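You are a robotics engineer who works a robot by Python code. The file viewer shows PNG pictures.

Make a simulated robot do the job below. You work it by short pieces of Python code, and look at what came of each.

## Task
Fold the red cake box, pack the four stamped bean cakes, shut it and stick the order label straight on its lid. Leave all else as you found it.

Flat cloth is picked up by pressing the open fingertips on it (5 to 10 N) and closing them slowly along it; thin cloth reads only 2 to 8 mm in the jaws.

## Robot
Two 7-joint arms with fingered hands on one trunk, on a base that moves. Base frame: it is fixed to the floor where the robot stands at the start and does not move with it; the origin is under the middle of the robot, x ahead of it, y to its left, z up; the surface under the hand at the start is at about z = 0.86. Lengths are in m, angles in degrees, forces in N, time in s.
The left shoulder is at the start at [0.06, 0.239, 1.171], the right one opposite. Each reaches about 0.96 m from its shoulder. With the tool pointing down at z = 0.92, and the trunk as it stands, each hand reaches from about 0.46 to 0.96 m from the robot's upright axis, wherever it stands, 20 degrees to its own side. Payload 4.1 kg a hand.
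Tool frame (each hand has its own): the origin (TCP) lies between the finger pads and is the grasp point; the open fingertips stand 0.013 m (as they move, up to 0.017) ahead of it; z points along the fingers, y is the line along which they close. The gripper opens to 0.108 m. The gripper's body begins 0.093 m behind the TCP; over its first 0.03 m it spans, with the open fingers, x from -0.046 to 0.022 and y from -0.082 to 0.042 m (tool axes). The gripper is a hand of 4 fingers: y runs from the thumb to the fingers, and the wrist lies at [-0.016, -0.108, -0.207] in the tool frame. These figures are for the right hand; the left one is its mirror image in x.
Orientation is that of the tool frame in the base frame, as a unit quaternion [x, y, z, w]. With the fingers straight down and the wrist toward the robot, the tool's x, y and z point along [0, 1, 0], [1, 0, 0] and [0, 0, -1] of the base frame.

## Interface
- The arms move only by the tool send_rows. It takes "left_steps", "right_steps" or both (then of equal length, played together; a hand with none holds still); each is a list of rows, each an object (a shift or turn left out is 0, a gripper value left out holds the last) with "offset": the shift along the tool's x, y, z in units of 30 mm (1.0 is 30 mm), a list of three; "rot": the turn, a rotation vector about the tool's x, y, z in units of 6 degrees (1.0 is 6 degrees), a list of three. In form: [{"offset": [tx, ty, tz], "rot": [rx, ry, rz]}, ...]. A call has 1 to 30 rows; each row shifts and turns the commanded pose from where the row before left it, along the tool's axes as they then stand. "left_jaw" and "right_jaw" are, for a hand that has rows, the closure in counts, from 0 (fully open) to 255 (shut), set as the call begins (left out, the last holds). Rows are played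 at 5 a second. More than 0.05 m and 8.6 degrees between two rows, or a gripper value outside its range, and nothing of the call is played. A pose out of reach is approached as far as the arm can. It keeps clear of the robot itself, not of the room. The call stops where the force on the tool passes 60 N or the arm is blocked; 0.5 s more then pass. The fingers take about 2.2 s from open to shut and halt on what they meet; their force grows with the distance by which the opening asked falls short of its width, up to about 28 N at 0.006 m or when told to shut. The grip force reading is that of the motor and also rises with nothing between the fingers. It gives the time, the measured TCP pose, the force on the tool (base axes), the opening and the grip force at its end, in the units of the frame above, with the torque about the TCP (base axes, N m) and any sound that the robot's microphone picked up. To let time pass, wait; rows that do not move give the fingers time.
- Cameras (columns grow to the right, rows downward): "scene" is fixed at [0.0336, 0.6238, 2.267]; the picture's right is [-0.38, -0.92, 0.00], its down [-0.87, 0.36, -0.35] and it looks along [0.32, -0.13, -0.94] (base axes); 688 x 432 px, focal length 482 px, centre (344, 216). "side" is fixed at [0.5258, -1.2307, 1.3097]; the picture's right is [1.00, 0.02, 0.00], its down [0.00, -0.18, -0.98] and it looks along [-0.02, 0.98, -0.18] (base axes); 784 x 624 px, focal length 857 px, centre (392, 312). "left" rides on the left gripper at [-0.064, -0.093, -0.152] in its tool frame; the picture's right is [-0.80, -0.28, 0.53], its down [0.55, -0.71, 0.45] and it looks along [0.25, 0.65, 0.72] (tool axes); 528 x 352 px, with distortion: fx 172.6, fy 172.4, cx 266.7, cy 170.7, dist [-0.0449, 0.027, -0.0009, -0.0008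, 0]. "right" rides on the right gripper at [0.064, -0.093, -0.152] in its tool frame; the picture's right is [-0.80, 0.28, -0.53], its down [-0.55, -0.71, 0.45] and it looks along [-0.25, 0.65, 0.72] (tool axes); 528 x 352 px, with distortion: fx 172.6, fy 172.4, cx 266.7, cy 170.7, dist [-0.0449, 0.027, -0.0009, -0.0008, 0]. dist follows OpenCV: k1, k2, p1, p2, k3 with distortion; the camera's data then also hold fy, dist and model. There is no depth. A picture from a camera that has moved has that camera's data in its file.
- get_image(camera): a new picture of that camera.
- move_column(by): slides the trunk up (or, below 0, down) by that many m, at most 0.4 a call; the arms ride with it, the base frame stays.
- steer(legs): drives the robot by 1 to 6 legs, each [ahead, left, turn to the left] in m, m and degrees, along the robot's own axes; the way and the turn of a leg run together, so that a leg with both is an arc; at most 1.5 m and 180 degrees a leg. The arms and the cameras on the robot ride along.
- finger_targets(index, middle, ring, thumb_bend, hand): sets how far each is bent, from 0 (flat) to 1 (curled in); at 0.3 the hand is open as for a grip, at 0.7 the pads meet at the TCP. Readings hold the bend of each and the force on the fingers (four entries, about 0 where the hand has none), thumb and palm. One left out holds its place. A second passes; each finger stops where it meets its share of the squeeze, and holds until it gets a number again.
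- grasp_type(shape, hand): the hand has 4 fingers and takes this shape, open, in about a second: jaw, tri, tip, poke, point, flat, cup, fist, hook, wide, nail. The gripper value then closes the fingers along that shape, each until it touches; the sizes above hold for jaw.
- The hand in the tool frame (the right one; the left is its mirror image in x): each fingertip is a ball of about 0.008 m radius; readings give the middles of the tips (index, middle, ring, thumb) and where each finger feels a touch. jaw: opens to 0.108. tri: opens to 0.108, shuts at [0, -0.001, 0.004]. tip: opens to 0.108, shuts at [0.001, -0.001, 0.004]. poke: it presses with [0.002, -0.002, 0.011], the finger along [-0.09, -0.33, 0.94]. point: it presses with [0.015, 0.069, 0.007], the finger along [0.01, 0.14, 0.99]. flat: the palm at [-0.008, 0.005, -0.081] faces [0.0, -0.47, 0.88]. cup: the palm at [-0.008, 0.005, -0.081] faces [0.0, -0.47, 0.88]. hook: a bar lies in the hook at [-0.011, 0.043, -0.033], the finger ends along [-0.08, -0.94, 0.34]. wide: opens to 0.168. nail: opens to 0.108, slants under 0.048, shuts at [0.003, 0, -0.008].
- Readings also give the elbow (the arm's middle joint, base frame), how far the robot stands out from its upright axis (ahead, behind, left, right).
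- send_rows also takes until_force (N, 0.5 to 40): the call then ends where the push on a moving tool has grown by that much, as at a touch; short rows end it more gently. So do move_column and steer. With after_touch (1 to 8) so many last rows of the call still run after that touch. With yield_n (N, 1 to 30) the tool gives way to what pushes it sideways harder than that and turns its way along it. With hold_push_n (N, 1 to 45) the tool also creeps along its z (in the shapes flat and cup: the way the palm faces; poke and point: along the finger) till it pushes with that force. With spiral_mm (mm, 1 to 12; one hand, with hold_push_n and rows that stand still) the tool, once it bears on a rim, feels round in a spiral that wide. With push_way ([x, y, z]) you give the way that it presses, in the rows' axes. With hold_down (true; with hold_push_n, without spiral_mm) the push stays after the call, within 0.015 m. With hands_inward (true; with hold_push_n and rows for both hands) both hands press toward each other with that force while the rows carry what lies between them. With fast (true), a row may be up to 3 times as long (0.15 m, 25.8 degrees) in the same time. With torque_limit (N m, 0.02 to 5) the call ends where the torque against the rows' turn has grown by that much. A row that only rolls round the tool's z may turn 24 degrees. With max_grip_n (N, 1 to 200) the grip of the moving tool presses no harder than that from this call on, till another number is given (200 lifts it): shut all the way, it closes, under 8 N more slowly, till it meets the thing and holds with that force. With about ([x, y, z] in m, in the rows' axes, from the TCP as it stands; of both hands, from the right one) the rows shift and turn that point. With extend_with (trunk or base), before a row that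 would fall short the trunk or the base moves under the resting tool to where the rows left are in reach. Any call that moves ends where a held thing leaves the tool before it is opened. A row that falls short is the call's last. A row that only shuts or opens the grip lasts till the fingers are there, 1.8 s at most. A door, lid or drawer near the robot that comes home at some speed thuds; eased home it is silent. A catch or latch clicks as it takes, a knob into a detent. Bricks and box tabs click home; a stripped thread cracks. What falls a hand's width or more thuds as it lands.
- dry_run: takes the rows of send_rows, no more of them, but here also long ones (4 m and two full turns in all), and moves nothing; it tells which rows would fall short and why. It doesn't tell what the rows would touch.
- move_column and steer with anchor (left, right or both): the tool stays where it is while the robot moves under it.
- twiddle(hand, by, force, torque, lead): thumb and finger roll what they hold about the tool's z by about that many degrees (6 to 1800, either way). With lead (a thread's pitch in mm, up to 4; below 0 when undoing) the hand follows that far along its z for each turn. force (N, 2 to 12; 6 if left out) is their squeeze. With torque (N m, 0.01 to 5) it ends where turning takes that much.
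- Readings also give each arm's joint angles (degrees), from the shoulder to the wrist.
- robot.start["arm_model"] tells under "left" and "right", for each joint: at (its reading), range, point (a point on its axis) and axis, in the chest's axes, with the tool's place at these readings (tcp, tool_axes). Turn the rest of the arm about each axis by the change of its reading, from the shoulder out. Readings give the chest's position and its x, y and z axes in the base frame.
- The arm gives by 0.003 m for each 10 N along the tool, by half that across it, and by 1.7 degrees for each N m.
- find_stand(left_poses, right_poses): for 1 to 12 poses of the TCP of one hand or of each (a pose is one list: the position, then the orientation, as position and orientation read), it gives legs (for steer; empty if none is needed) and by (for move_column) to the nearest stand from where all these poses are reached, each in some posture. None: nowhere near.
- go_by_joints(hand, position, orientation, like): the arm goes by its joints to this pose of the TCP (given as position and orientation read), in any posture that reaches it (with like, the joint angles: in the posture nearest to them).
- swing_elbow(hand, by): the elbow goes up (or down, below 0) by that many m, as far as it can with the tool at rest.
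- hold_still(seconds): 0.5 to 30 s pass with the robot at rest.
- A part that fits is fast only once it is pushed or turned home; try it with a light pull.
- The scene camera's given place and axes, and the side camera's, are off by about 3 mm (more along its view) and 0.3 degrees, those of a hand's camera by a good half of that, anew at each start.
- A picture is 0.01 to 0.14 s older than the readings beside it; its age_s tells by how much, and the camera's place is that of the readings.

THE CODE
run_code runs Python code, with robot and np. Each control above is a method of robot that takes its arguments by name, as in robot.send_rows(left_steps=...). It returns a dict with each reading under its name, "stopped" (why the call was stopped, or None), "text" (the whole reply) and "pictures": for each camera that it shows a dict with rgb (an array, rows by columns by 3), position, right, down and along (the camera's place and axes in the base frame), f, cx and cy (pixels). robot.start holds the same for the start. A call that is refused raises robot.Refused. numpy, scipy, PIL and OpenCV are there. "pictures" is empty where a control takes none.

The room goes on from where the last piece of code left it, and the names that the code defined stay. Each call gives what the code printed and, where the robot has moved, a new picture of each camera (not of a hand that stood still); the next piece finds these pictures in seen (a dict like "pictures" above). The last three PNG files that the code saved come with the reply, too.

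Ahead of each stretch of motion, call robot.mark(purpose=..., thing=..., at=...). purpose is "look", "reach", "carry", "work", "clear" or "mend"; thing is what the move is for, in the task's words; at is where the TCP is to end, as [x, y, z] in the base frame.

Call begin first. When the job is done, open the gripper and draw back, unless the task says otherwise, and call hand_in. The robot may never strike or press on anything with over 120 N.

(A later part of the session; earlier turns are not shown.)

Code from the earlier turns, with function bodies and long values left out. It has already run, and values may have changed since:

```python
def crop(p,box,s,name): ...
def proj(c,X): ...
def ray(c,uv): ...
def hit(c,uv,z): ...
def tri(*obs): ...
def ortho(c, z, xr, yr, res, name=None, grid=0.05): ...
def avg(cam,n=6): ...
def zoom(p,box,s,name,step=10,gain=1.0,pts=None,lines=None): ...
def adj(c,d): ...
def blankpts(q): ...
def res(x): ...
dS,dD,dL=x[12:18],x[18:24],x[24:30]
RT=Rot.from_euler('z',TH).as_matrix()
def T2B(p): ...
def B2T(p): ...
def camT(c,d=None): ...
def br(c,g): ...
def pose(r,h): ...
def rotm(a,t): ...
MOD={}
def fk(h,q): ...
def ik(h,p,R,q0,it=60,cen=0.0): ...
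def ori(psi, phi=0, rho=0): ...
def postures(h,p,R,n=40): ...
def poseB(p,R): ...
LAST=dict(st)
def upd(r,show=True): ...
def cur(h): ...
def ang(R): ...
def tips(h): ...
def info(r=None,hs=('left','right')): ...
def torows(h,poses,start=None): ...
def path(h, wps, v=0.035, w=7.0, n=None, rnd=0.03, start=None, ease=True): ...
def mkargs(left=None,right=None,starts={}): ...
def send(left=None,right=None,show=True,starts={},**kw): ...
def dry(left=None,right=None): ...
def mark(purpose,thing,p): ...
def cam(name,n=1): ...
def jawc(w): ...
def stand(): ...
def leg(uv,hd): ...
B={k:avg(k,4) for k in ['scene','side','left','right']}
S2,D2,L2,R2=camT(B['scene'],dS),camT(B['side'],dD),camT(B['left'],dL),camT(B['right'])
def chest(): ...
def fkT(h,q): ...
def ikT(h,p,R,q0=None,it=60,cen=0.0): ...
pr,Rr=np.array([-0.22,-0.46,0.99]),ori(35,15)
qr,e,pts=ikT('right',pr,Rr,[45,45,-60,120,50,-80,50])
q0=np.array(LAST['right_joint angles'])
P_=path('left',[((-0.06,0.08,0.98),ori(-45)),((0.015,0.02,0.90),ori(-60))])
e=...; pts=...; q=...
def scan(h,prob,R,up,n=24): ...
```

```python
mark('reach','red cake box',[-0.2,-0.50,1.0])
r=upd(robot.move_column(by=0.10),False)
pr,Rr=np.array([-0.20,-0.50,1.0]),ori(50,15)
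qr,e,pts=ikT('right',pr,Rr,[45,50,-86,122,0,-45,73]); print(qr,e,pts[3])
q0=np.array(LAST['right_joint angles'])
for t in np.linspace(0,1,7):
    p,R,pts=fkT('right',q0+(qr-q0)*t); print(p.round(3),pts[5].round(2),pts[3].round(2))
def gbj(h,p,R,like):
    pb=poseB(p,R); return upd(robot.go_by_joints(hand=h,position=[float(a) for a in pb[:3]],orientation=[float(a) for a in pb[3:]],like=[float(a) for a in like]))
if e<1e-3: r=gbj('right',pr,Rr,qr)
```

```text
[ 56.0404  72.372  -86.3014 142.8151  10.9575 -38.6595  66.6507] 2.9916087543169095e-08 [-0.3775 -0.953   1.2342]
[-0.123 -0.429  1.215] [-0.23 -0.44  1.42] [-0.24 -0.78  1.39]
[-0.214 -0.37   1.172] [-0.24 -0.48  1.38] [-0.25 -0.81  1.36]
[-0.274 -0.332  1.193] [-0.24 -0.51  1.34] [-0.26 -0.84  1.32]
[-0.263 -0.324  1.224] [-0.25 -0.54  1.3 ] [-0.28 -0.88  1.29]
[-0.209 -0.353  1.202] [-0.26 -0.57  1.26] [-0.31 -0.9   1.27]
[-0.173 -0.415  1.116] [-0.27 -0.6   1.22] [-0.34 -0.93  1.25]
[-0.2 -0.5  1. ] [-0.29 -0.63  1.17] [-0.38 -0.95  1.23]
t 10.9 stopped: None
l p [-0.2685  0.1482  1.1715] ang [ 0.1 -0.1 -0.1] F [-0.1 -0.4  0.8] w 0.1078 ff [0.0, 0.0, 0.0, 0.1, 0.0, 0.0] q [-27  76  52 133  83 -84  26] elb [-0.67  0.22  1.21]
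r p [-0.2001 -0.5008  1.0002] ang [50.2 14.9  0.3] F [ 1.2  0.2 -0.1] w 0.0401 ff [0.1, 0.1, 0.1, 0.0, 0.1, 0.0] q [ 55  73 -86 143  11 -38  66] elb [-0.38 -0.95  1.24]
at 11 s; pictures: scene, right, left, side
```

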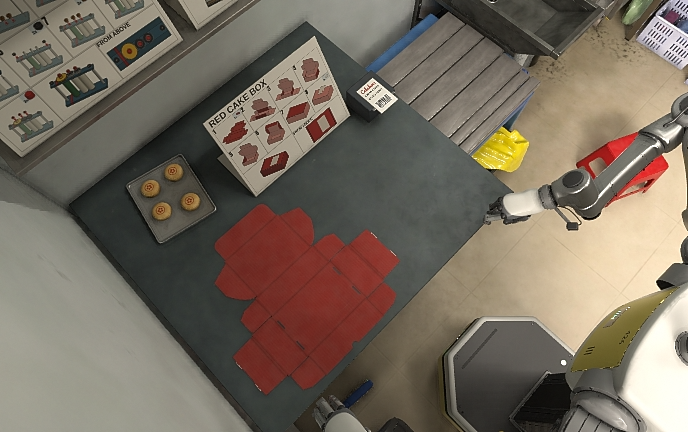

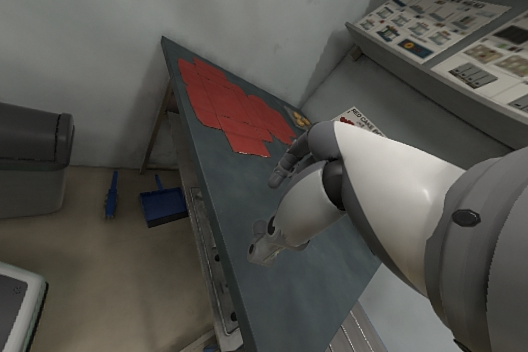

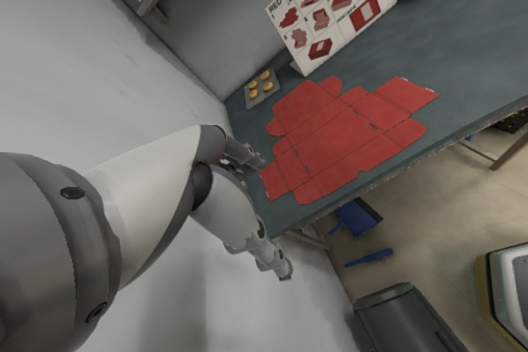

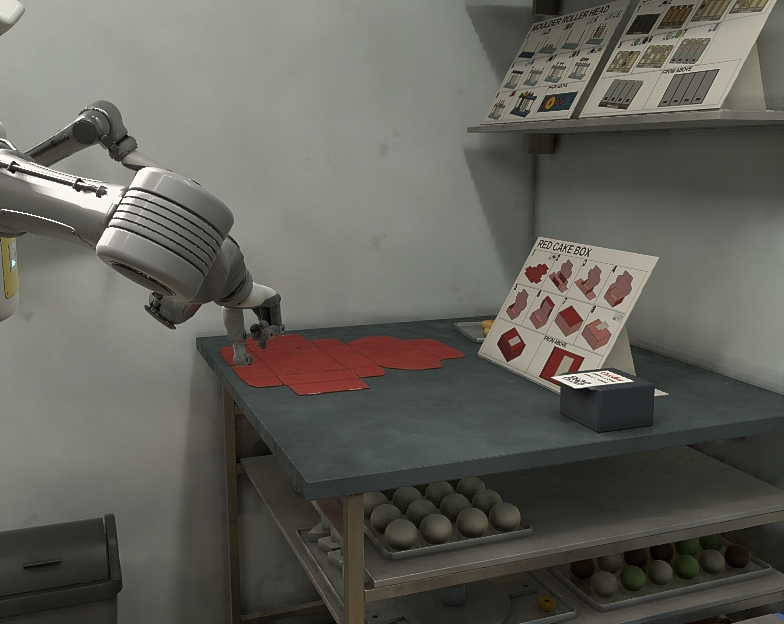

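```python
RL=ori(-75,1.3)
mark('reach','red cake box',[0.02,0.04,0.874])
P_=path('left',[((-0.04,0.07,0.99),ori(-55,1)),((0.02,0.04,0.93),RL),((0.02,0.04,0.888),RL)],v=0.04)
d=robot.dry_run(**mkargs(left=P_)); print(d['text'])
if 'every row is in reach' in d['text']:
    r=send(left=P_)
    r=send(left=path('left',[((0.02,0.04,0.866),RL)],n=8,ease=False),until_force=3)
    print(tips('left')); print(r['text'])
```

```text
every row is in reach
left fingertips at the last pose, as now bent (base frame): [[0.316, 0.599, 0.887], [0.332, 0.609, 0.887], [0.346, 0.62, 0.891], [0.255, 0.706, 0.886]]
t 14.0 stopped: None
  > left joints allow a turn about the tool's z of: [20.0, -220.0]
l p [0.0181 0.0383 0.888 ] ang [-75.3   1.4  -0.1] F [0.3 0.4 0.1] w 0.1078 ff [0.1, 0.1, 0.1, 0.0, 0.0, 0.0] q [ 44  50 -25  60  94 -82 -72] elb [-0.34  0.09  1.12]
r p [-0.2001 -0.5012  1.0007] ang [50.2 15.   0.1] F [ 0.2 -0.6  0.5] w 0.0401 ff [0.0, 0.1, 0.1, 0.0, 0.0, 0.0] q [ 56  73 -86 144  11 -39  66] elb [-0.38 -0.95  1.24]
t 15.9 stopped: stopped in row 7 (left hand): the force on the tool changed by as much as was asked; the commanded pose now lies on the row's line, as far along as the tool got
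  > left joints allow a turn about the tool's z of: [20.0, -220.0]
  > stopped in row 7 (left hand): the force on the tool changed by as much as was asked; the commanded pose now lies on the row's line, as far along as the tool got
l p [0.0213 0.0397 0.874 ] ang [-75.1   1.3  -0.1] F [ 0.9 -0.6  0.9] w 0.108 ff [0.0, 0.5, 0.0, 0.1, 0.6, 0.1] q [ 44  49 -25  57  94 -82 -74] elb [-0.33  0.09  1.12]
r p [-0.1999 -0.5012  1.0005] ang [50.2 15.   0.1] F [-0.6  0.2  0.5] w 0.0401 ff [0.0, 0.0, 0.0, 0.0, 0.0, 0.0] q [ 56  73 -86 144  11 -39  66] elb [-0.38 -0.95  1.24]
[[ 0.0285 -0.0215  0.8712]
 [ 0.0471 -0.0179  0.8709]
 [ 0.0647 -0.0129  0.8749]
 [ 0.0123  0.101   0.8711]]
time_s: 15.9
left_position: [0.2899, 0.6546, 0.874]
left_orientation: [0.948, 0.318, 0.003, 0.011]
left_wrist_force: [1.1, -0.2, 0.9]
left_wrist_torque: [0.02, 0.01, 0.01]
left_width: 0.108
left_gripper_force: 0.1
left_shape: jaw
left_bend: [0.3, 0.3, 0.3, 0.3]
left_finger forces: [0.0, 0.5, 0.0, 0.1, 0.6, 0.1]
left_fingertips: [[-0.0087, 0.0609, 0.0042], [0.0102, 0.0622, 0.0045], [0.0285, 0.062, 0.0005], [0.007, -0.0616, 0.0015]]
left_touch: [-, [0.0141, 0.0651, 0.0129], -, [0.0066, -0.0616, 0.01]]
left_joint angles: [44.4, 48.6, -25.2, 57.1, 93.5, -81.9, -74.5]
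left_elbow: [-0.0554, 0.5692, 1.1199]
right_position: [0.2898, 0.0702, 1.0005]
right_orientation: [0.152, 0.98, 0.129, 0.019]
right_wrist_force: [-0.6, 0.0, 0.5]
right_wrist_torque: [0.03, -0.01, -0.01]
right_width: 0.0401
right_gripper_force: 0.2
right_shape: nail
right_bend: [0.62, 0.93, 0.95, 0.3]
right_finger forces: [0.0, 0.0, 0.0, 0.0, 0.0, 0.0]
right_fingertips: [[0.001, 0.0275, -0.0084], [-0.0098, -0.004, -0.0507], [-0.0267, -0.0077, -0.0597], [-0.0008, -0.0279, -0.0084]]
right_joint angles: [55.6, 72.7, -85.9, 143.5, 11.0, -38.9, 66.2]
right_elbow: [0.294, -0.4167, 1.2371]
left joints allow a turn about the tool's z of: [20.0, -220.0]
trunk travel left (down, up): [-0.773, 0.167]
robot x, y, heading: [-0.1884, -0.0088, 22.3]
stands out: [0.749, 0.289, 0.598, 0.634]
chest position: [-0.1816, -0.0074, 1.266]
chest axes: [[0.9253, 0.3792, -0.0038], [-0.3792, 0.9253, -0.0003], [0.0034, 0.0017, 1.0]]
stopped in row 7 (left hand): the force on the tool changed by as much as was asked; the commanded pose now lies on the row's line, as far along as the tool got
at 16 s; pictures: scene, left, side
```

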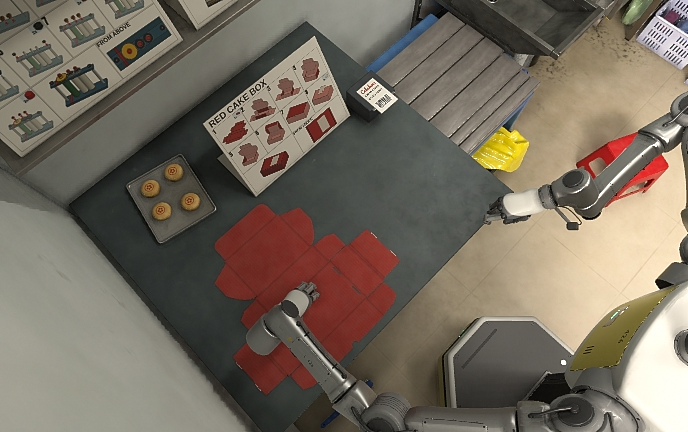

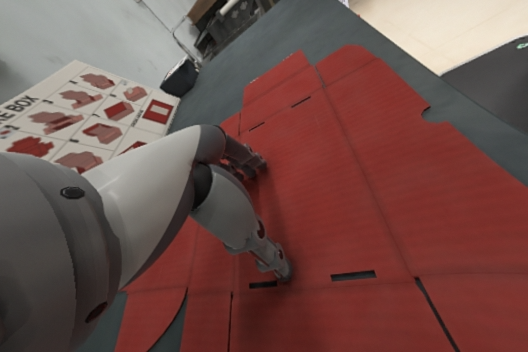

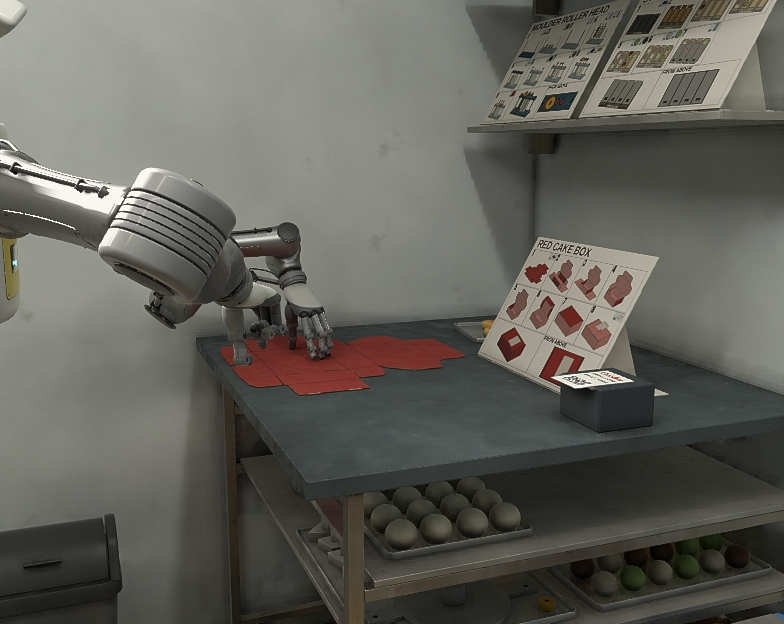

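```python
ZB=0.8626
p,R=cur('left'); tgt=p+np.array([-0.058,-0.36,0])
mark('carry','red cake box',tgt)
P_=[(p,R)]*3+path('left',[(tgt,R)],v=0.022)
d=robot.dry_run(**mkargs(left=P_)); print(d['text'])
if 'every row is in reach' in d['text']:
    r=send(left=P_,hold_push_n=7,hold_down=True)
    c=cam('scene',3); ortho(br(c,1.6),ZB,(-0.25,0.42),(-0.70,0.0),0.0006,'a.png',grid=0.02)
```

```text
every row is in reach
left fingertips at the last pose, as now bent (base frame): [[0.402, 0.246, 0.871], [0.418, 0.256, 0.871], [0.432, 0.267, 0.876], [0.341, 0.352, 0.871]]
t 20.6 stopped: None
  > left joints allow a turn about the tool's z of: [160.0, -120.0]
l p [-0.0348 -0.3198  0.8726] ang [-74.8   0.9   0.1] F [0.3 2.  4.6] w 0.1006 ff [0.1, 1.9, 0.0, 0.0, 3.4, 0.0] q [ 40  31 -39  97  66 -70 -25] elb [-0.33 -0.    1.03]
r p [-0.2016 -0.5023  1.0004] ang [50.1 15.   0. ] F [0.3 0.2 0.3] w 0.0401 ff [0.1, 0.1, 0.1, 0.1, 0.0, 0.0] q [ 56  73 -86 144  11 -39  66] elb [-0.38 -0.95  1.24]
at 21 s; pictures: scene, left, side, a.png
```

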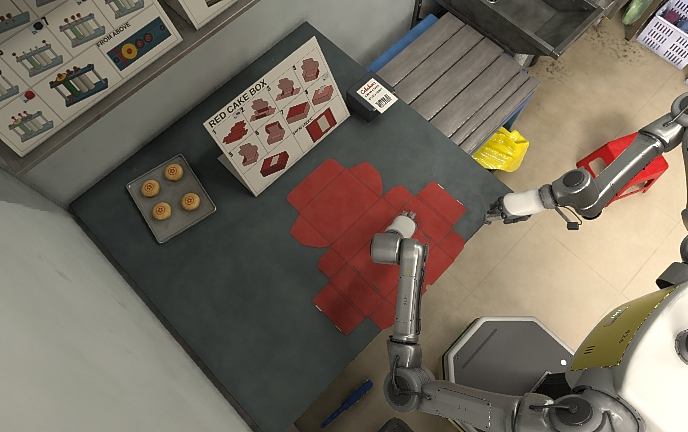

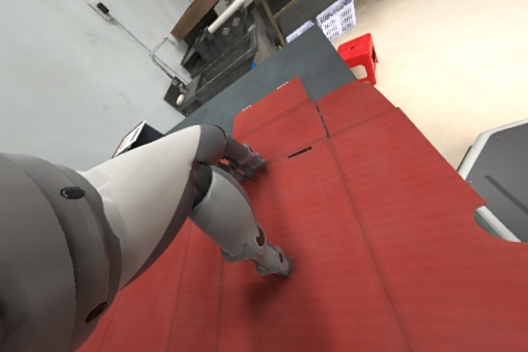

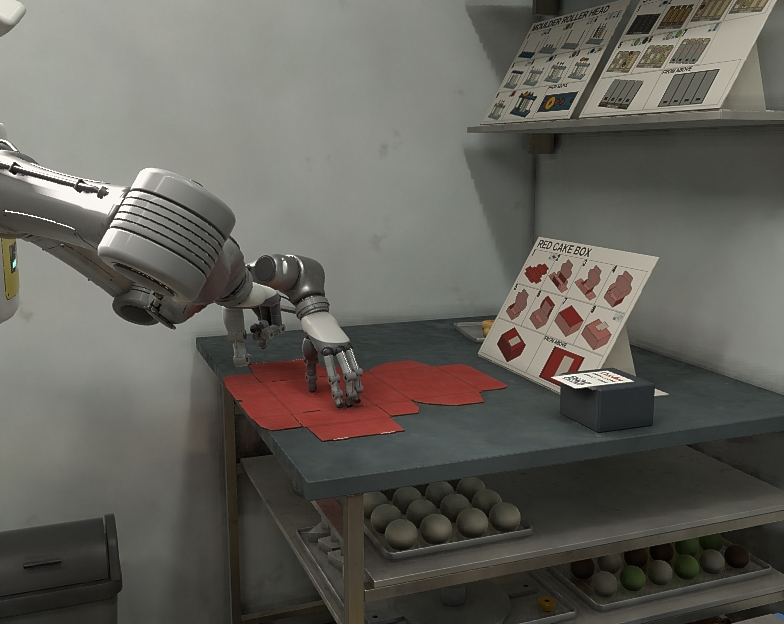

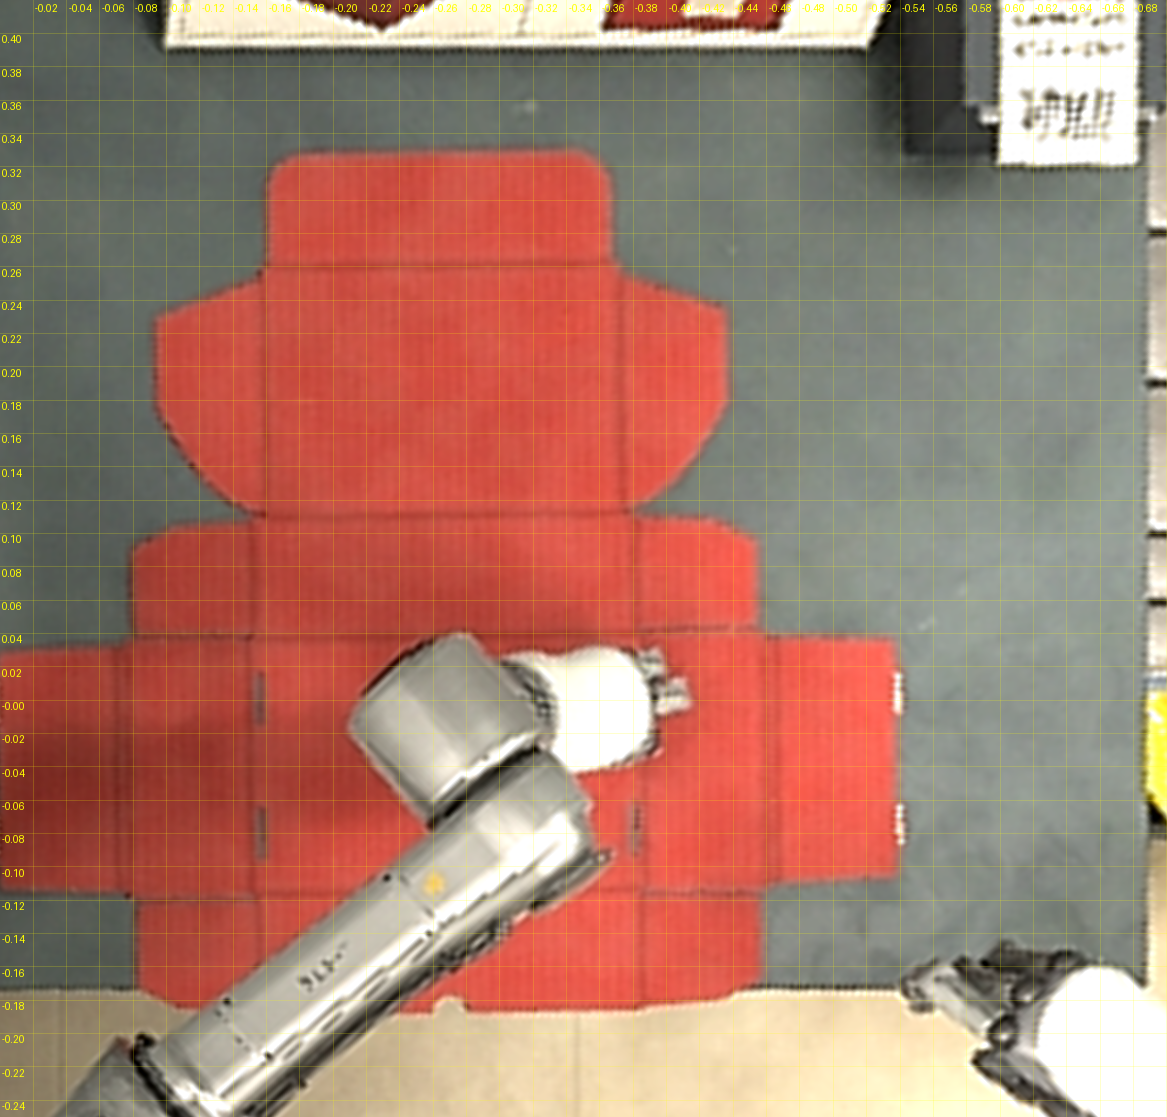

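```python
def mir(P_): return [(u,-v) for u,v in P_]
earF=[(-0.080,0.1155),(-0.080,0.188),(-0.133,0.188),(-0.145,0.165),(-0.148,0.1155)]
earB=[(-u,v) for u,v in earF]
wing=[(0.153,0.108),(0.158,0.125),(0.172,0.143),(0.195,0.160),(0.218,0.172),(0.271,0.172),(0.294,0.108)]
PAN={'base':(None,None,None,[(-0.0765,-0.119),(0.0765,-0.119),(0.0765,0.119),(-0.0765,0.119)]),
'front':('base',(-0.0765,0),(0,1,0),[(-0.0765,-0.1155),(-0.150,-0.1155),(-0.150,0.1155),(-0.0765,0.1155)]),
'back':('base',(0.0765,0),(0,-1,0),[(0.0765,-0.1155),(0.151,-0.1155),(0.151,0.1155),(0.0765,0.1155)]),
'lid':('back',(0.151,0),(0,-1,0),[(0.151,-0.108),(0.300,-0.108),(0.300,0.108),(0.151,0.108)]),
'flap':('lid',(0.300,0),(0,-1,0),[(0.300,-0.103),(0.350,-0.103),(0.362,-0.098),(0.368,-0.085),(0.368,0.085),(0.362,0.098),(0.350,0.103),(0.300,0.103)])}
for s,n in ((1,'L'),(-1,'R')):
    f_=(lambda P_:P_) if s==1 else mir
    PAN['eF'+n]=('front',(0,s*0.1155),(s,0,0),f_(earF)); PAN['eB'+n]=('back',(0,s*0.1155),(s,0,0),f_(earB))
    PAN['w'+n]=('lid',(0,s*0.108),(s,0,0),f_(wing))
    PAN['s'+n]=('base',(0,s*0.119),(s,0,0),f_([(-0.078,0.119),(0.078,0.119),(0.078,0.1925),(-0.078,0.1925)]))
    PAN['t'+n]=('s'+n,(0,s*0.1925),(s,0,0),f_([(-0.074,0.1925),(0.074,0.1925),(0.074,0.1995),(-0.074,0.1995)]))
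    PAN['i'+n]=('t'+n,(0,s*0.1995),(s,0,0),f_([(-0.074,0.1995),(0.074,0.1995),(0.071,0.270),(-0.071,0.270)]))
BX={'u':-0.038,'v':-0.269,'yaw':0.7}
def ptf(name,bx):
    par,h,ax,_=PAN[name]
    if par is None: return rotm([0,0,1],np.radians(bx['yaw'])),np.array([bx['u'],bx['v'],bx.get('z',ZB-0.001)])
    R,t=ptf(par,bx); Ri=rotm(ax,np.radians(bx.get(name,0))); h=np.array([h[0],h[1],0.])
    return R@Ri,R@(h-Ri@h)+t
def PP(name,u,v,n=0,bx=None,**kw):
    b=dict(BX if bx is None else bx); b.update(kw); R,t=ptf(name,b); return R@np.array([u,v,n])+t
def polys(bx=None):
    bx=BX if bx is None else bx; out={}
    for k in PAN:
        R,t=ptf(k,bx); out[k]=np.array([R@np.array([u,v,0])+t for u,v in PAN[k][3]])
    return out
def blines(bx=None): return [np.vstack([q,q[:1]]) for q in polys(bx).values()]
def view(c,name,bx=None,gain=1.5,pad=25,ctr=None,size=1100,extra=[],model=True,pts=None):
    X=np.vstack(list(polys(bx).values())) if ctr is None else np.array(ctr); q=proj(c,X); q=q[q[:,0]>-5000]
    H_,W_=c['rgb'].shape[:2]
    b=(int(max(0,q[:,0].min()-pad)),int(max(0,q[:,1].min()-pad)),int(min(W_,q[:,0].max()+pad)),int(min(H_,q[:,1].max()+pad)))
    s=min(size/(b[2]-b[0]),size/(b[3]-b[1])); s=max(1,round(s*2)/2)
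    Ls=[]
    for L_ in (blines(bx) if model else [])+extra:
        L_=np.array(L_); Ls.append(np.vstack([np.linspace(a,b_,6) for a,b_ in zip(L_,L_[1:])]))
    zoom(c,b,s,name,step=20 if s<6 else 10,gain=gain,lines=Ls,pts=pts); print(name,'box',b,'scale',s)
# capsule model of the right hand (tool frame); the left is its mirror in x
def finger(mcp,tip,pip,dip): return [(mcp,pip,0.010),(pip,dip,0.009),(dip,tip,0.008)]
BODY=[((x,-0.052,-0.122),(x,0.028,-0.090),0.016) for x in (0.010,-0.013,-0.036)]+[((-0.016,-0.108,-0.207),(-0.016,-0.066,-0.151),0.038),((-0.016,-0.108,-0.207),(-0.016,-0.115,-0.216),0.055),((0.064,-0.093,-0.152),(0.03,-0.10,-0.17),0.022)]
CURL=finger((-0.012,0.034,-0.086),(-0.010,-0.004,-0.051),(-0.011,0.036,-0.031),(-0.010,0.004,-0.033))+finger((-0.035,0.030,-0.088),(-0.027,-0.008,-0.060),(-0.031,0.029,-0.034),(-0.029,-0.002,-0.039))
def handcaps(shape,w):
    a=w/2+0.008
    if shape=='nail' and w<0.05:
        F=finger((0.013,0.034,-0.088),(0.001,a,-0.0084),(0.006,a+0.027,-0.042+(0.028-a)*0.2),(0.003,a+0.016,-0.017))+CURL
        F+=[((-0.005,-0.028,-0.10),(-0.004,-0.020-a*0.68,-0.053),0.014),((-0.004,-0.020-a*0.68,-0.053),(-0.002,-a-0.019,-0.018),0.010),((-0.002,-a-0.019,-0.018),(-0.001,-a,-0.0084),0.008)]
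    else:
        k=(0.062-a)/0.054
        F=finger((0.013,0.030,-0.088),(0.009 if shape in('jaw','tri') else 0.001,a,0.004),(0.011,0.047-0.014*k,-0.039+0.004*k),(0.010,0.055-0.036*k,-0.012+0.003*k))
        F+=finger((-0.012,0.034,-0.086),(-0.010,a,0.004),(-0.011,0.068-0.028*k,-0.042+0.008*k),(-0.010,0.068-0.047*k,-0.012+0.003*k))+finger((-0.035,0.030,-0.088),(-0.028,a,0.0),(-0.031,0.060-0.025*k,-0.040+0.004*k),(-0.029,0.065-0.045*k,-0.014+0.003*k)) if shape=='jaw' else CURL
        F+=[((-0.005,-0.028,-0.10),(-0.005,-0.042+0.018*k,-0.052),0.014),((-0.005,-0.042+0.018*k,-0.052),(-0.005,-0.053+0.033*k,-0.017),0.010),((-0.005,-0.053+0.033*k,-0.017),(-0.007+0.008*k,-a,0.002),0.008)]
    return F+BODY
def spheres(h,p,R,shape=None,w=None,caps=None):
    shape=shape or LAST[h+'_shape']; w=LAST[h+'_width'] if w is None else w
    Q=[];r=[];idx=[]
    for i,(a,b,rr) in enumerate(caps or handcaps(shape,w)):
        a=np.array(a);b=np.array(b); n=max(2,int(np.linalg.norm(a-b)/0.006)+1)
        for t in np.linspace(0,1,n): Q.append(a+(b-a)*t); r.append(rr); idx.append(i)
    Q=np.array(Q)
    if h=='left': Q[:,0]*=-1
    return p+Q@R.T,np.array(r),np.array(idx)
CN=['i1','i2','i3','m1','m2','m3','r1','r2','r3','t1','t2','t3','palm','palm','palm','flange','wrist','cam']
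from matplotlib.path import Path as MPath
```

```text
Traceback (most recent call last):
  File "code21", line 66, in <module>
    from matplotlib.path import Path as MPath
ModuleNotFoundError: No module named 'matplotlib'
at 21 s; pictures: none, as the robot has not moved
```

```python
def pdist(name,Q,bx):
    R,t=ptf(name,bx); q=(Q-t)@R; V=np.array(PAN[name][3]); W=np.roll(V,-1,0)
    d=W-V; rel=q[:,None,:2]-V[None]; tt=np.clip((rel*d).sum(-1)/(d*d).sum(-1),0,1)
    e=np.linalg.norm(rel-tt[...,None]*d,axis=-1).min(1)
    cr=d[None,:,0]*rel[...,1]-d[None,:,1]*rel[...,0]; ins=(cr>=-1e-9).all(1)|(cr<=1e-9).all(1)
    return np.hypot(np.where(ins,0,e),q[:,2])-0.0012
def clear(h,p,R,bx=None,shape=None,w=None,other=None,thr=0.006,caps=None,**kw):
    b=dict(BX if bx is None else bx); b.update(kw)
    Q,r,idx=spheres(h,np.array(p),R,shape,w,caps); out=[]
    for k in PAN:
        d=pdist(k,Q,b)-r
        for nm in sorted(set(CN[i] for i in idx[d<thr])):
            out.append('%s-%s %.0f'%(nm,k,1000*d[[CN[i]==nm for i in idx]].min()))
    dz=np.where(Q[:,0]>-0.174,Q[:,2]-0.860,np.hypot(Q[:,0]+0.174,np.maximum(Q[:,2]-0.860,0)))-r
    if dz.min()<thr: out.append('%s-table %.0f'%(CN[idx[dz.argmin()]],1000*dz.min()))
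    o='left' if h=='right' else 'right'
    Q2,r2,i2=spheres(o,*(other if other is not None else cur(o)))
    D_=np.linalg.norm(Q[:,None]-Q2[None],axis=-1)-r[:,None]-r2[None]; i,j=np.unravel_index(D_.argmin(),D_.shape)
    out.append('| other %s-%s %.0f'%(CN[idx[i]],CN[i2[j]],1000*D_.min()))
    return ', '.join(out)
def hlines(h):
    p,R=cur(h); m=np.array([-1 if h=='left' else 1,1,1])
    return [[p+R@(np.array(a)*m),p+R@(np.array(b)*m)] for a,b,r in handcaps(LAST[h+'_shape'],LAST[h+'_width'])]
cs,cd,cl,cr=cam('scene',2),cam('side',2),cam('left',2),cam('right',2)
view(cd,'a.png',extra=hlines('left')+hlines('right'),pad=100)
view(cl,'b.png',size=1300)
view(cr,'c.png',pad=10)
```

```text
a.png box (122, 258, 607, 540) scale 2.5
b.png box (0, 51, 528, 352) scale 2.5
c.png box (168, 79, 332, 269) scale 6.0
at 25 s; pictures: a.png, b.png, c.png
```

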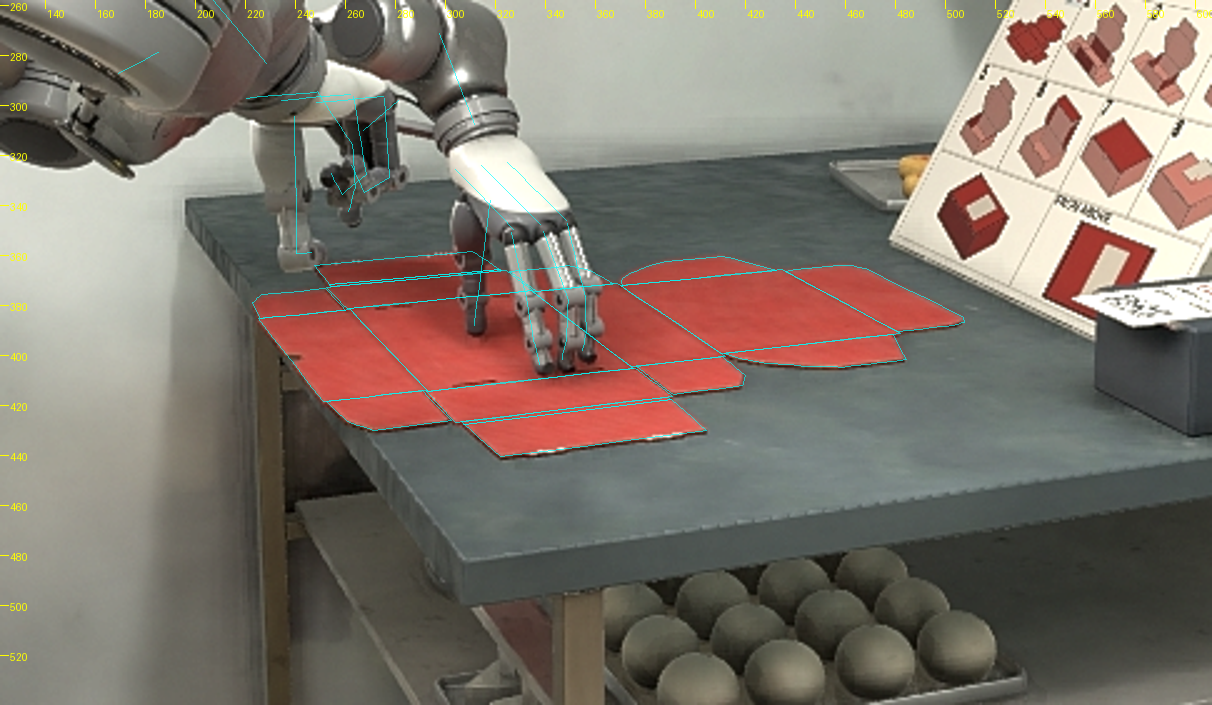

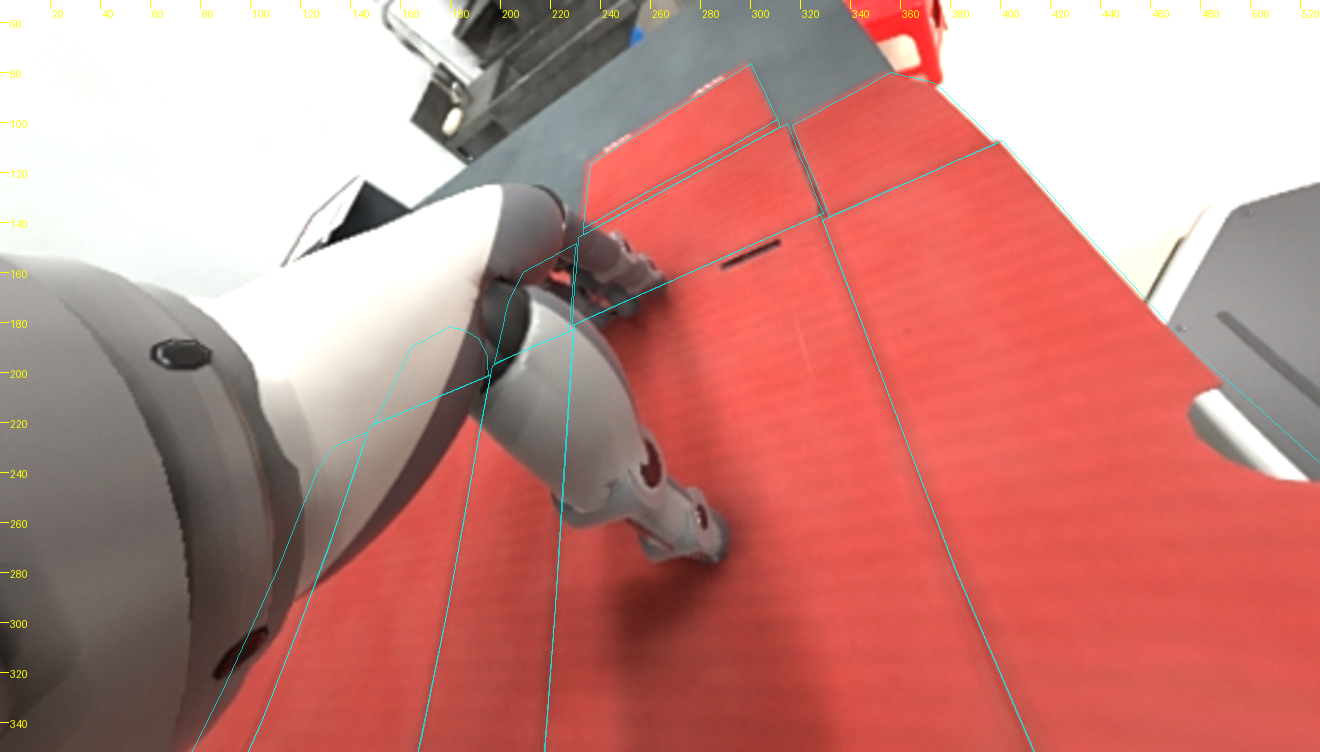

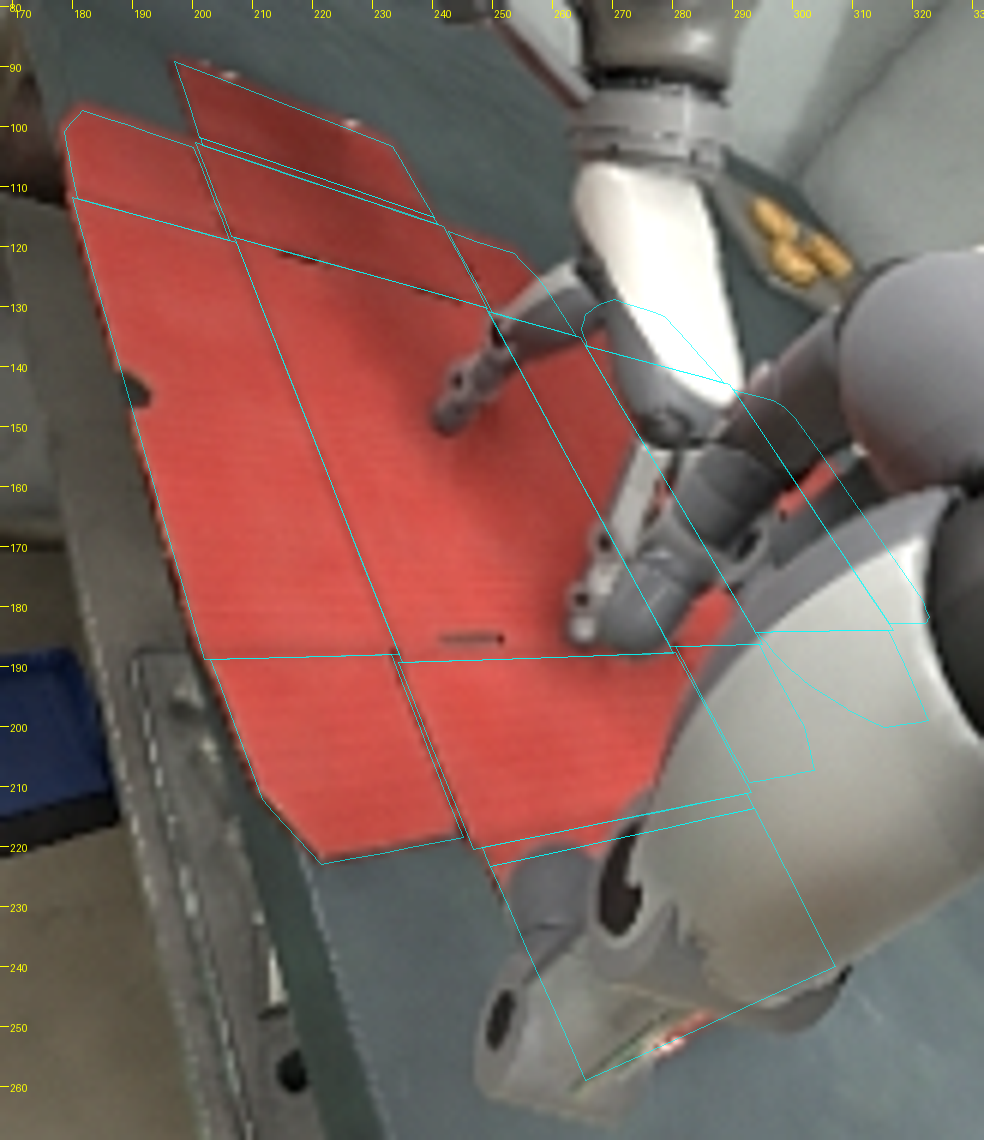

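```python
def tipT(w): return np.array([-0.001,-(w/2+0.008),-0.0084])
def tipI(w): return np.array([0.001,(w/2+0.008),-0.0084])
def at_tip(X,R,t,h='right'):
    t=np.array(t)*([-1,1,1] if h=='left' else 1); return (np.array(X)-R@t,R)
def jm(h,q):
    lo,hi=MOD[h]['rng'].T; m=np.minimum(q-lo,hi-q); return 'j%d:%.0f'%(m.argmin()+1,m.min())
for psi,phi,rho,w,v0 in [(45,22,0,0.045,-0.08),(55,22,-15,0.045,-0.09),(55,22,15,0.045,-0.09)]:
    R=ori(psi,phi,rho); print(psi,phi,rho,'z',R[:,2].round(2),'y',R[:,1].round(2))
    for th,r_ in [(0,0.0705),(15,0.068),(45,0.062),(90,0.058),(115,0.058)]:
        X=PP('front',-0.0765-r_,v0,-0.0095,front=th); p,_=at_tip(X,R,tipT(w))
        q,e,_=ikT('right',p,R,it=60,cen=0.1)
        print('  ',th,X.round(3),clear('right',p,R,w=w,front=th),jm('right',q),round(e,3))
```

```text
45 22 0 z [ 0.26  0.26 -0.93] y [0.66 0.66 0.37]
   0 [-0.184 -0.351  0.852] i3-front 4, t2-front 1, t3-front -0, t3-table 2, | other palm-palm 74 j4:30 0.0
   15 [-0.182 -0.351  0.87 ] t2-front 1, t3-front 0, t3-table 5, | other i1-cam 69 j4:28 0.0
   45 [-0.164 -0.351  0.899] t2-front 3, t3-front 0, | other i1-palm 45 j4:27 0.0
   90 [-0.123 -0.35   0.92 ] t3-front 0, | other i1-palm 1 j4:30 0.0
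   115 [-0.098 -0.35   0.918] t3-front 0, | other i1-palm -23 j4:34 0.0
55 22 -15 z [ 0.41  0.17 -0.9 ] y [0.45 0.82 0.36]
   0 [-0.184 -0.361  0.852] i3-front 3, t2-front -1, t3-front -0, t2-eFR 4, t3-table 2, | other palm-palm 90 j4:30 0.0
   15 [-0.182 -0.361  0.87 ] t2-front -0, t3-front 0, t2-eFR 4, t3-table 5, | other i1-cam 78 j4:27 0.0
   45 [-0.164 -0.361  0.899] t2-front 2, t3-front 0, t2-eFR 5, | other i1-cam 50 j4:26 0.0
   90 [-0.123 -0.36   0.92 ] t3-front 0, | other r1-palm 14 j4:29 0.0
   115 [-0.097 -0.36   0.918] t3-front 0, | other r1-palm -11 j4:33 0.0
55 22 15 z [ 0.02  0.44 -0.9 ] y [0.61 0.7  0.36]
   0 [-0.184 -0.361  0.852] i3-front 4, t2-front -4, t3-front -0, t2-eFR -2, t3-eFR 6, t3-table 2, | other palm-palm 60 j4:33 0.0
   15 [-0.182 -0.361  0.87 ] t2-front -5, t3-front 0, t2-eFR -2, t3-table 5, | other palm-palm 55 j4:31 0.0
   45 [-0.164 -0.361  0.899] t1-front 6, t2-front -4, t3-front 0, t2-eFR -1, | other r1-palm 40 j4:30 0.0
   90 [-0.123 -0.36   0.92 ] t3-front 0, | other r1-palm -1 j4:34 0.0
   115 [-0.097 -0.36   0.918] t3-front 0, | other r1-palm -23 j4:38 0.0
at 25 s; pictures: none, as the robot has not moved
```

```python
def frontplan(w=0.045,v0=-0.085,thmax=112):
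    out=[]
    for th in list(np.arange(0,thmax,7.0))+[thmax]:
        k=np.clip((th-25)/80,0,1); k=k*k*(3-2*k)
        R=ori(50+28*k,24+11*k,-12-18*k); r_=np.interp(th,[0,14,45,90],[0.0705,0.068,0.063,0.061])
        X=PP('front',-0.0765-r_,v0,-0.0095,front=th); out.append((th,at_tip(X,R,tipT(w))))
    return out
q=LAST['right_joint angles']
for th,(p,R) in frontplan():
    q,e,pts=ikT('right',p,R,q,it=30,cen=0.03)
    print(th,clear('right',p,R,w=0.045,front=th),jm('right',q),q.round(0),pts[3].round(2),pts[5].round(2))
```

```text
0.0 i3-front 5, t2-front 1, t3-front 0, t3-table 2, | other palm-palm 88 j4:31 [ 42.  34. -87. 113. -19. -49.  65.] [-0.33 -0.79  1.03] [-0.29 -0.46  1.  ]
7.0 t2-front 1, t3-front 0, t3-table 1, | other i1-cam 82 j4:29 [ 42.  34. -86. 115. -18. -50.  64.] [-0.33 -0.8   1.03] [-0.29 -0.46  1.01]
14.0 t2-front 1, t3-front 0, t3-table 4, | other i1-cam 75 j4:28 [ 42.  34. -86. 116. -17. -51.  63.] [-0.33 -0.8   1.03] [-0.29 -0.46  1.02]
21.0 t2-front 1, t3-front 0, | other i1-cam 67 j4:28 [ 43.  34. -85. 116. -15. -51.  62.] [-0.33 -0.8   1.03] [-0.29 -0.46  1.03]
28.0 t2-front 2, t3-front 0, | other i1-cam 60 j4:27 [ 43.  35. -84. 117. -14. -52.  61.] [-0.33 -0.8   1.04] [-0.29 -0.46  1.03]
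35.0 t2-front 3, t3-front 0, | other i1-cam 54 j4:27 [ 43.  35. -83. 117. -13. -51.  59.] [-0.32 -0.8   1.04] [-0.28 -0.46  1.04]
42.0 t2-front 3, t3-front 0, | other i1-cam 48 j4:27 [ 44.  36. -83. 117. -13. -48.  58.] [-0.32 -0.8   1.04] [-0.28 -0.47  1.04]
49.0 t2-front 4, t3-front 0, | other i1-cam 43 j4:27 [ 45.  37. -83. 117. -13. -45.  56.] [-0.32 -0.81  1.05] [-0.27 -0.47  1.04]
56.0 t2-front 5, t3-front 0, | other i1-cam 39 j4:27 [ 45.  38. -83. 117. -14. -40.  54.] [-0.32 -0.81  1.06] [-0.26 -0.48  1.05]
63.0 t2-front 6, t3-front 0, | other i1-cam 36 j4:29 [ 45.  39. -82. 115. -15. -35.  52.] [-0.32 -0.82  1.06] [-0.25 -0.49  1.05]
70.0 i3-front 5, t2-front 6, t3-front 0, | other i1-cam 35 j4:30 [ 46.  40. -82. 114. -16. -29.  50.] [-0.32 -0.82  1.07] [-0.24 -0.49  1.04]
77.0 i3-front 6, t2-front 4, t3-front 0, | other i1-cam 34 j4:32 [ 46.  41. -81. 112. -18. -23.  48.] [-0.32 -0.83  1.07] [-0.23 -0.5   1.04]
84.0 t2-front 3, t3-front 0, t2-eFR 6, | other i1-cam 34 j4:34 [ 46.  41. -80. 110. -19. -17.  47.] [-0.32 -0.83  1.07] [-0.22 -0.51  1.04]
91.0 t2-front 2, t3-front 0, t2-eFR 5, | other i1-cam 34 j4:36 [ 45.  41. -79. 108. -20. -12.  45.] [-0.32 -0.83  1.07] [-0.21 -0.51  1.04]
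98.0 t2-front 1, t3-front 0, t2-eFR 4, t3-eFR 6, | other i1-cam 33 j4:38 [ 45.  41. -78. 106. -20.  -8.  44.] [-0.32 -0.83  1.07] [-0.2  -0.52  1.03]
105.0 t2-front -0, t3-front 0, t2-eFR 3, t3-eFR 5, | other r1-palm 29 j4:40 [ 46.  41. -77. 104. -20.  -6.  44.] [-0.32 -0.83  1.07] [-0.19 -0.52  1.03]
112 t2-front -0, t3-front 0, t2-eFR 3, t3-eFR 5, | other r1-palm 22 j4:41 [ 46.  40. -77. 103. -20.  -5.  44.] [-0.32 -0.82  1.07] [-0.18 -0.52  1.03]
at 25 s; pictures: none, as the robot has not moved
```

```python
FP=frontplan(); p0,Rf=FP[0][1]; p0=p0+np.array([-0.001,0,-0.001])
mark('reach','front wall of the box',p0)
P_=path('right',[(p0+np.array([-0.028,-0.015,0.05]),Rf),(p0+np.array([-0.022,0,0]),Rf),(p0,Rf)],v=0.022,rnd=0.012)
d=robot.dry_run(**mkargs(right=P_)); print(d['text'])
if 'every row is in reach' in d['text']:
    r=send(right=P_+[P_[-1]],right_jaw=jawc(0.045))
    print(tips('right'),r['right_fingertips'],r.get('right_touch'))
    cr=cam('right',2); zoom(cr,(180,140,340,300),6,'a.png',gain=1.6,lines=[np.vstack([np.linspace(a,b_,8) for a,b_ in zip(L_,L_[1:])]) for L_ in blines()])
    cd=cam('side',2); zoom(cd,(170,320,370,470),6,'b.png',gain=1.6,pts=tips('right'))
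```

```text
every row is in reach
right fingertips at the last pose, as now bent (base frame): [[0.258, 0.265, 0.873], [0.249, 0.22, 0.901], [0.262, 0.208, 0.911], [0.249, 0.215, 0.853]]
t 28.7 stopped: None
  > right joints allow a turn about the tool's z of: [100.0, -170.0]
l p [-0.0348 -0.3201  0.8724] ang [-74.9   0.8  -0. ] F [0.2 0.9 6.4] w 0.1006 ff [0.1, 1.2, 0.1, 0.0, 5.2, 0.0] q [ 40  31 -40  97  65 -70 -24] elb [-0.33 -0.01  1.03]
r p [-0.1662 -0.3285  0.8567] ang [ 49.9  24.1 -11.9] F [ 0.3 -0.3 -0.3] w 0.0456 ff [0.0, 0.0, 0.0, 0.0, 0.5, 0.0] q [ 43  34 -88 114 -20 -49  67] elb [-0.33 -0.79  1.04]
[[-0.1549 -0.3069  0.8754]
 [-0.1816 -0.3474  0.9024]
 [-0.1746 -0.3625  0.9125]
 [-0.1849 -0.3544  0.8523]] [[0.0013, 0.0297, -0.008], [-0.0098, -0.004, -0.0507], [-0.0267, -0.0077, -0.0597], [-0.0014, -0.031, -0.0086]] [None, None, None, [-0.0055, -0.0338, -0.0189]]
at 30 s; pictures: scene, right, side, a.png, b.png
```

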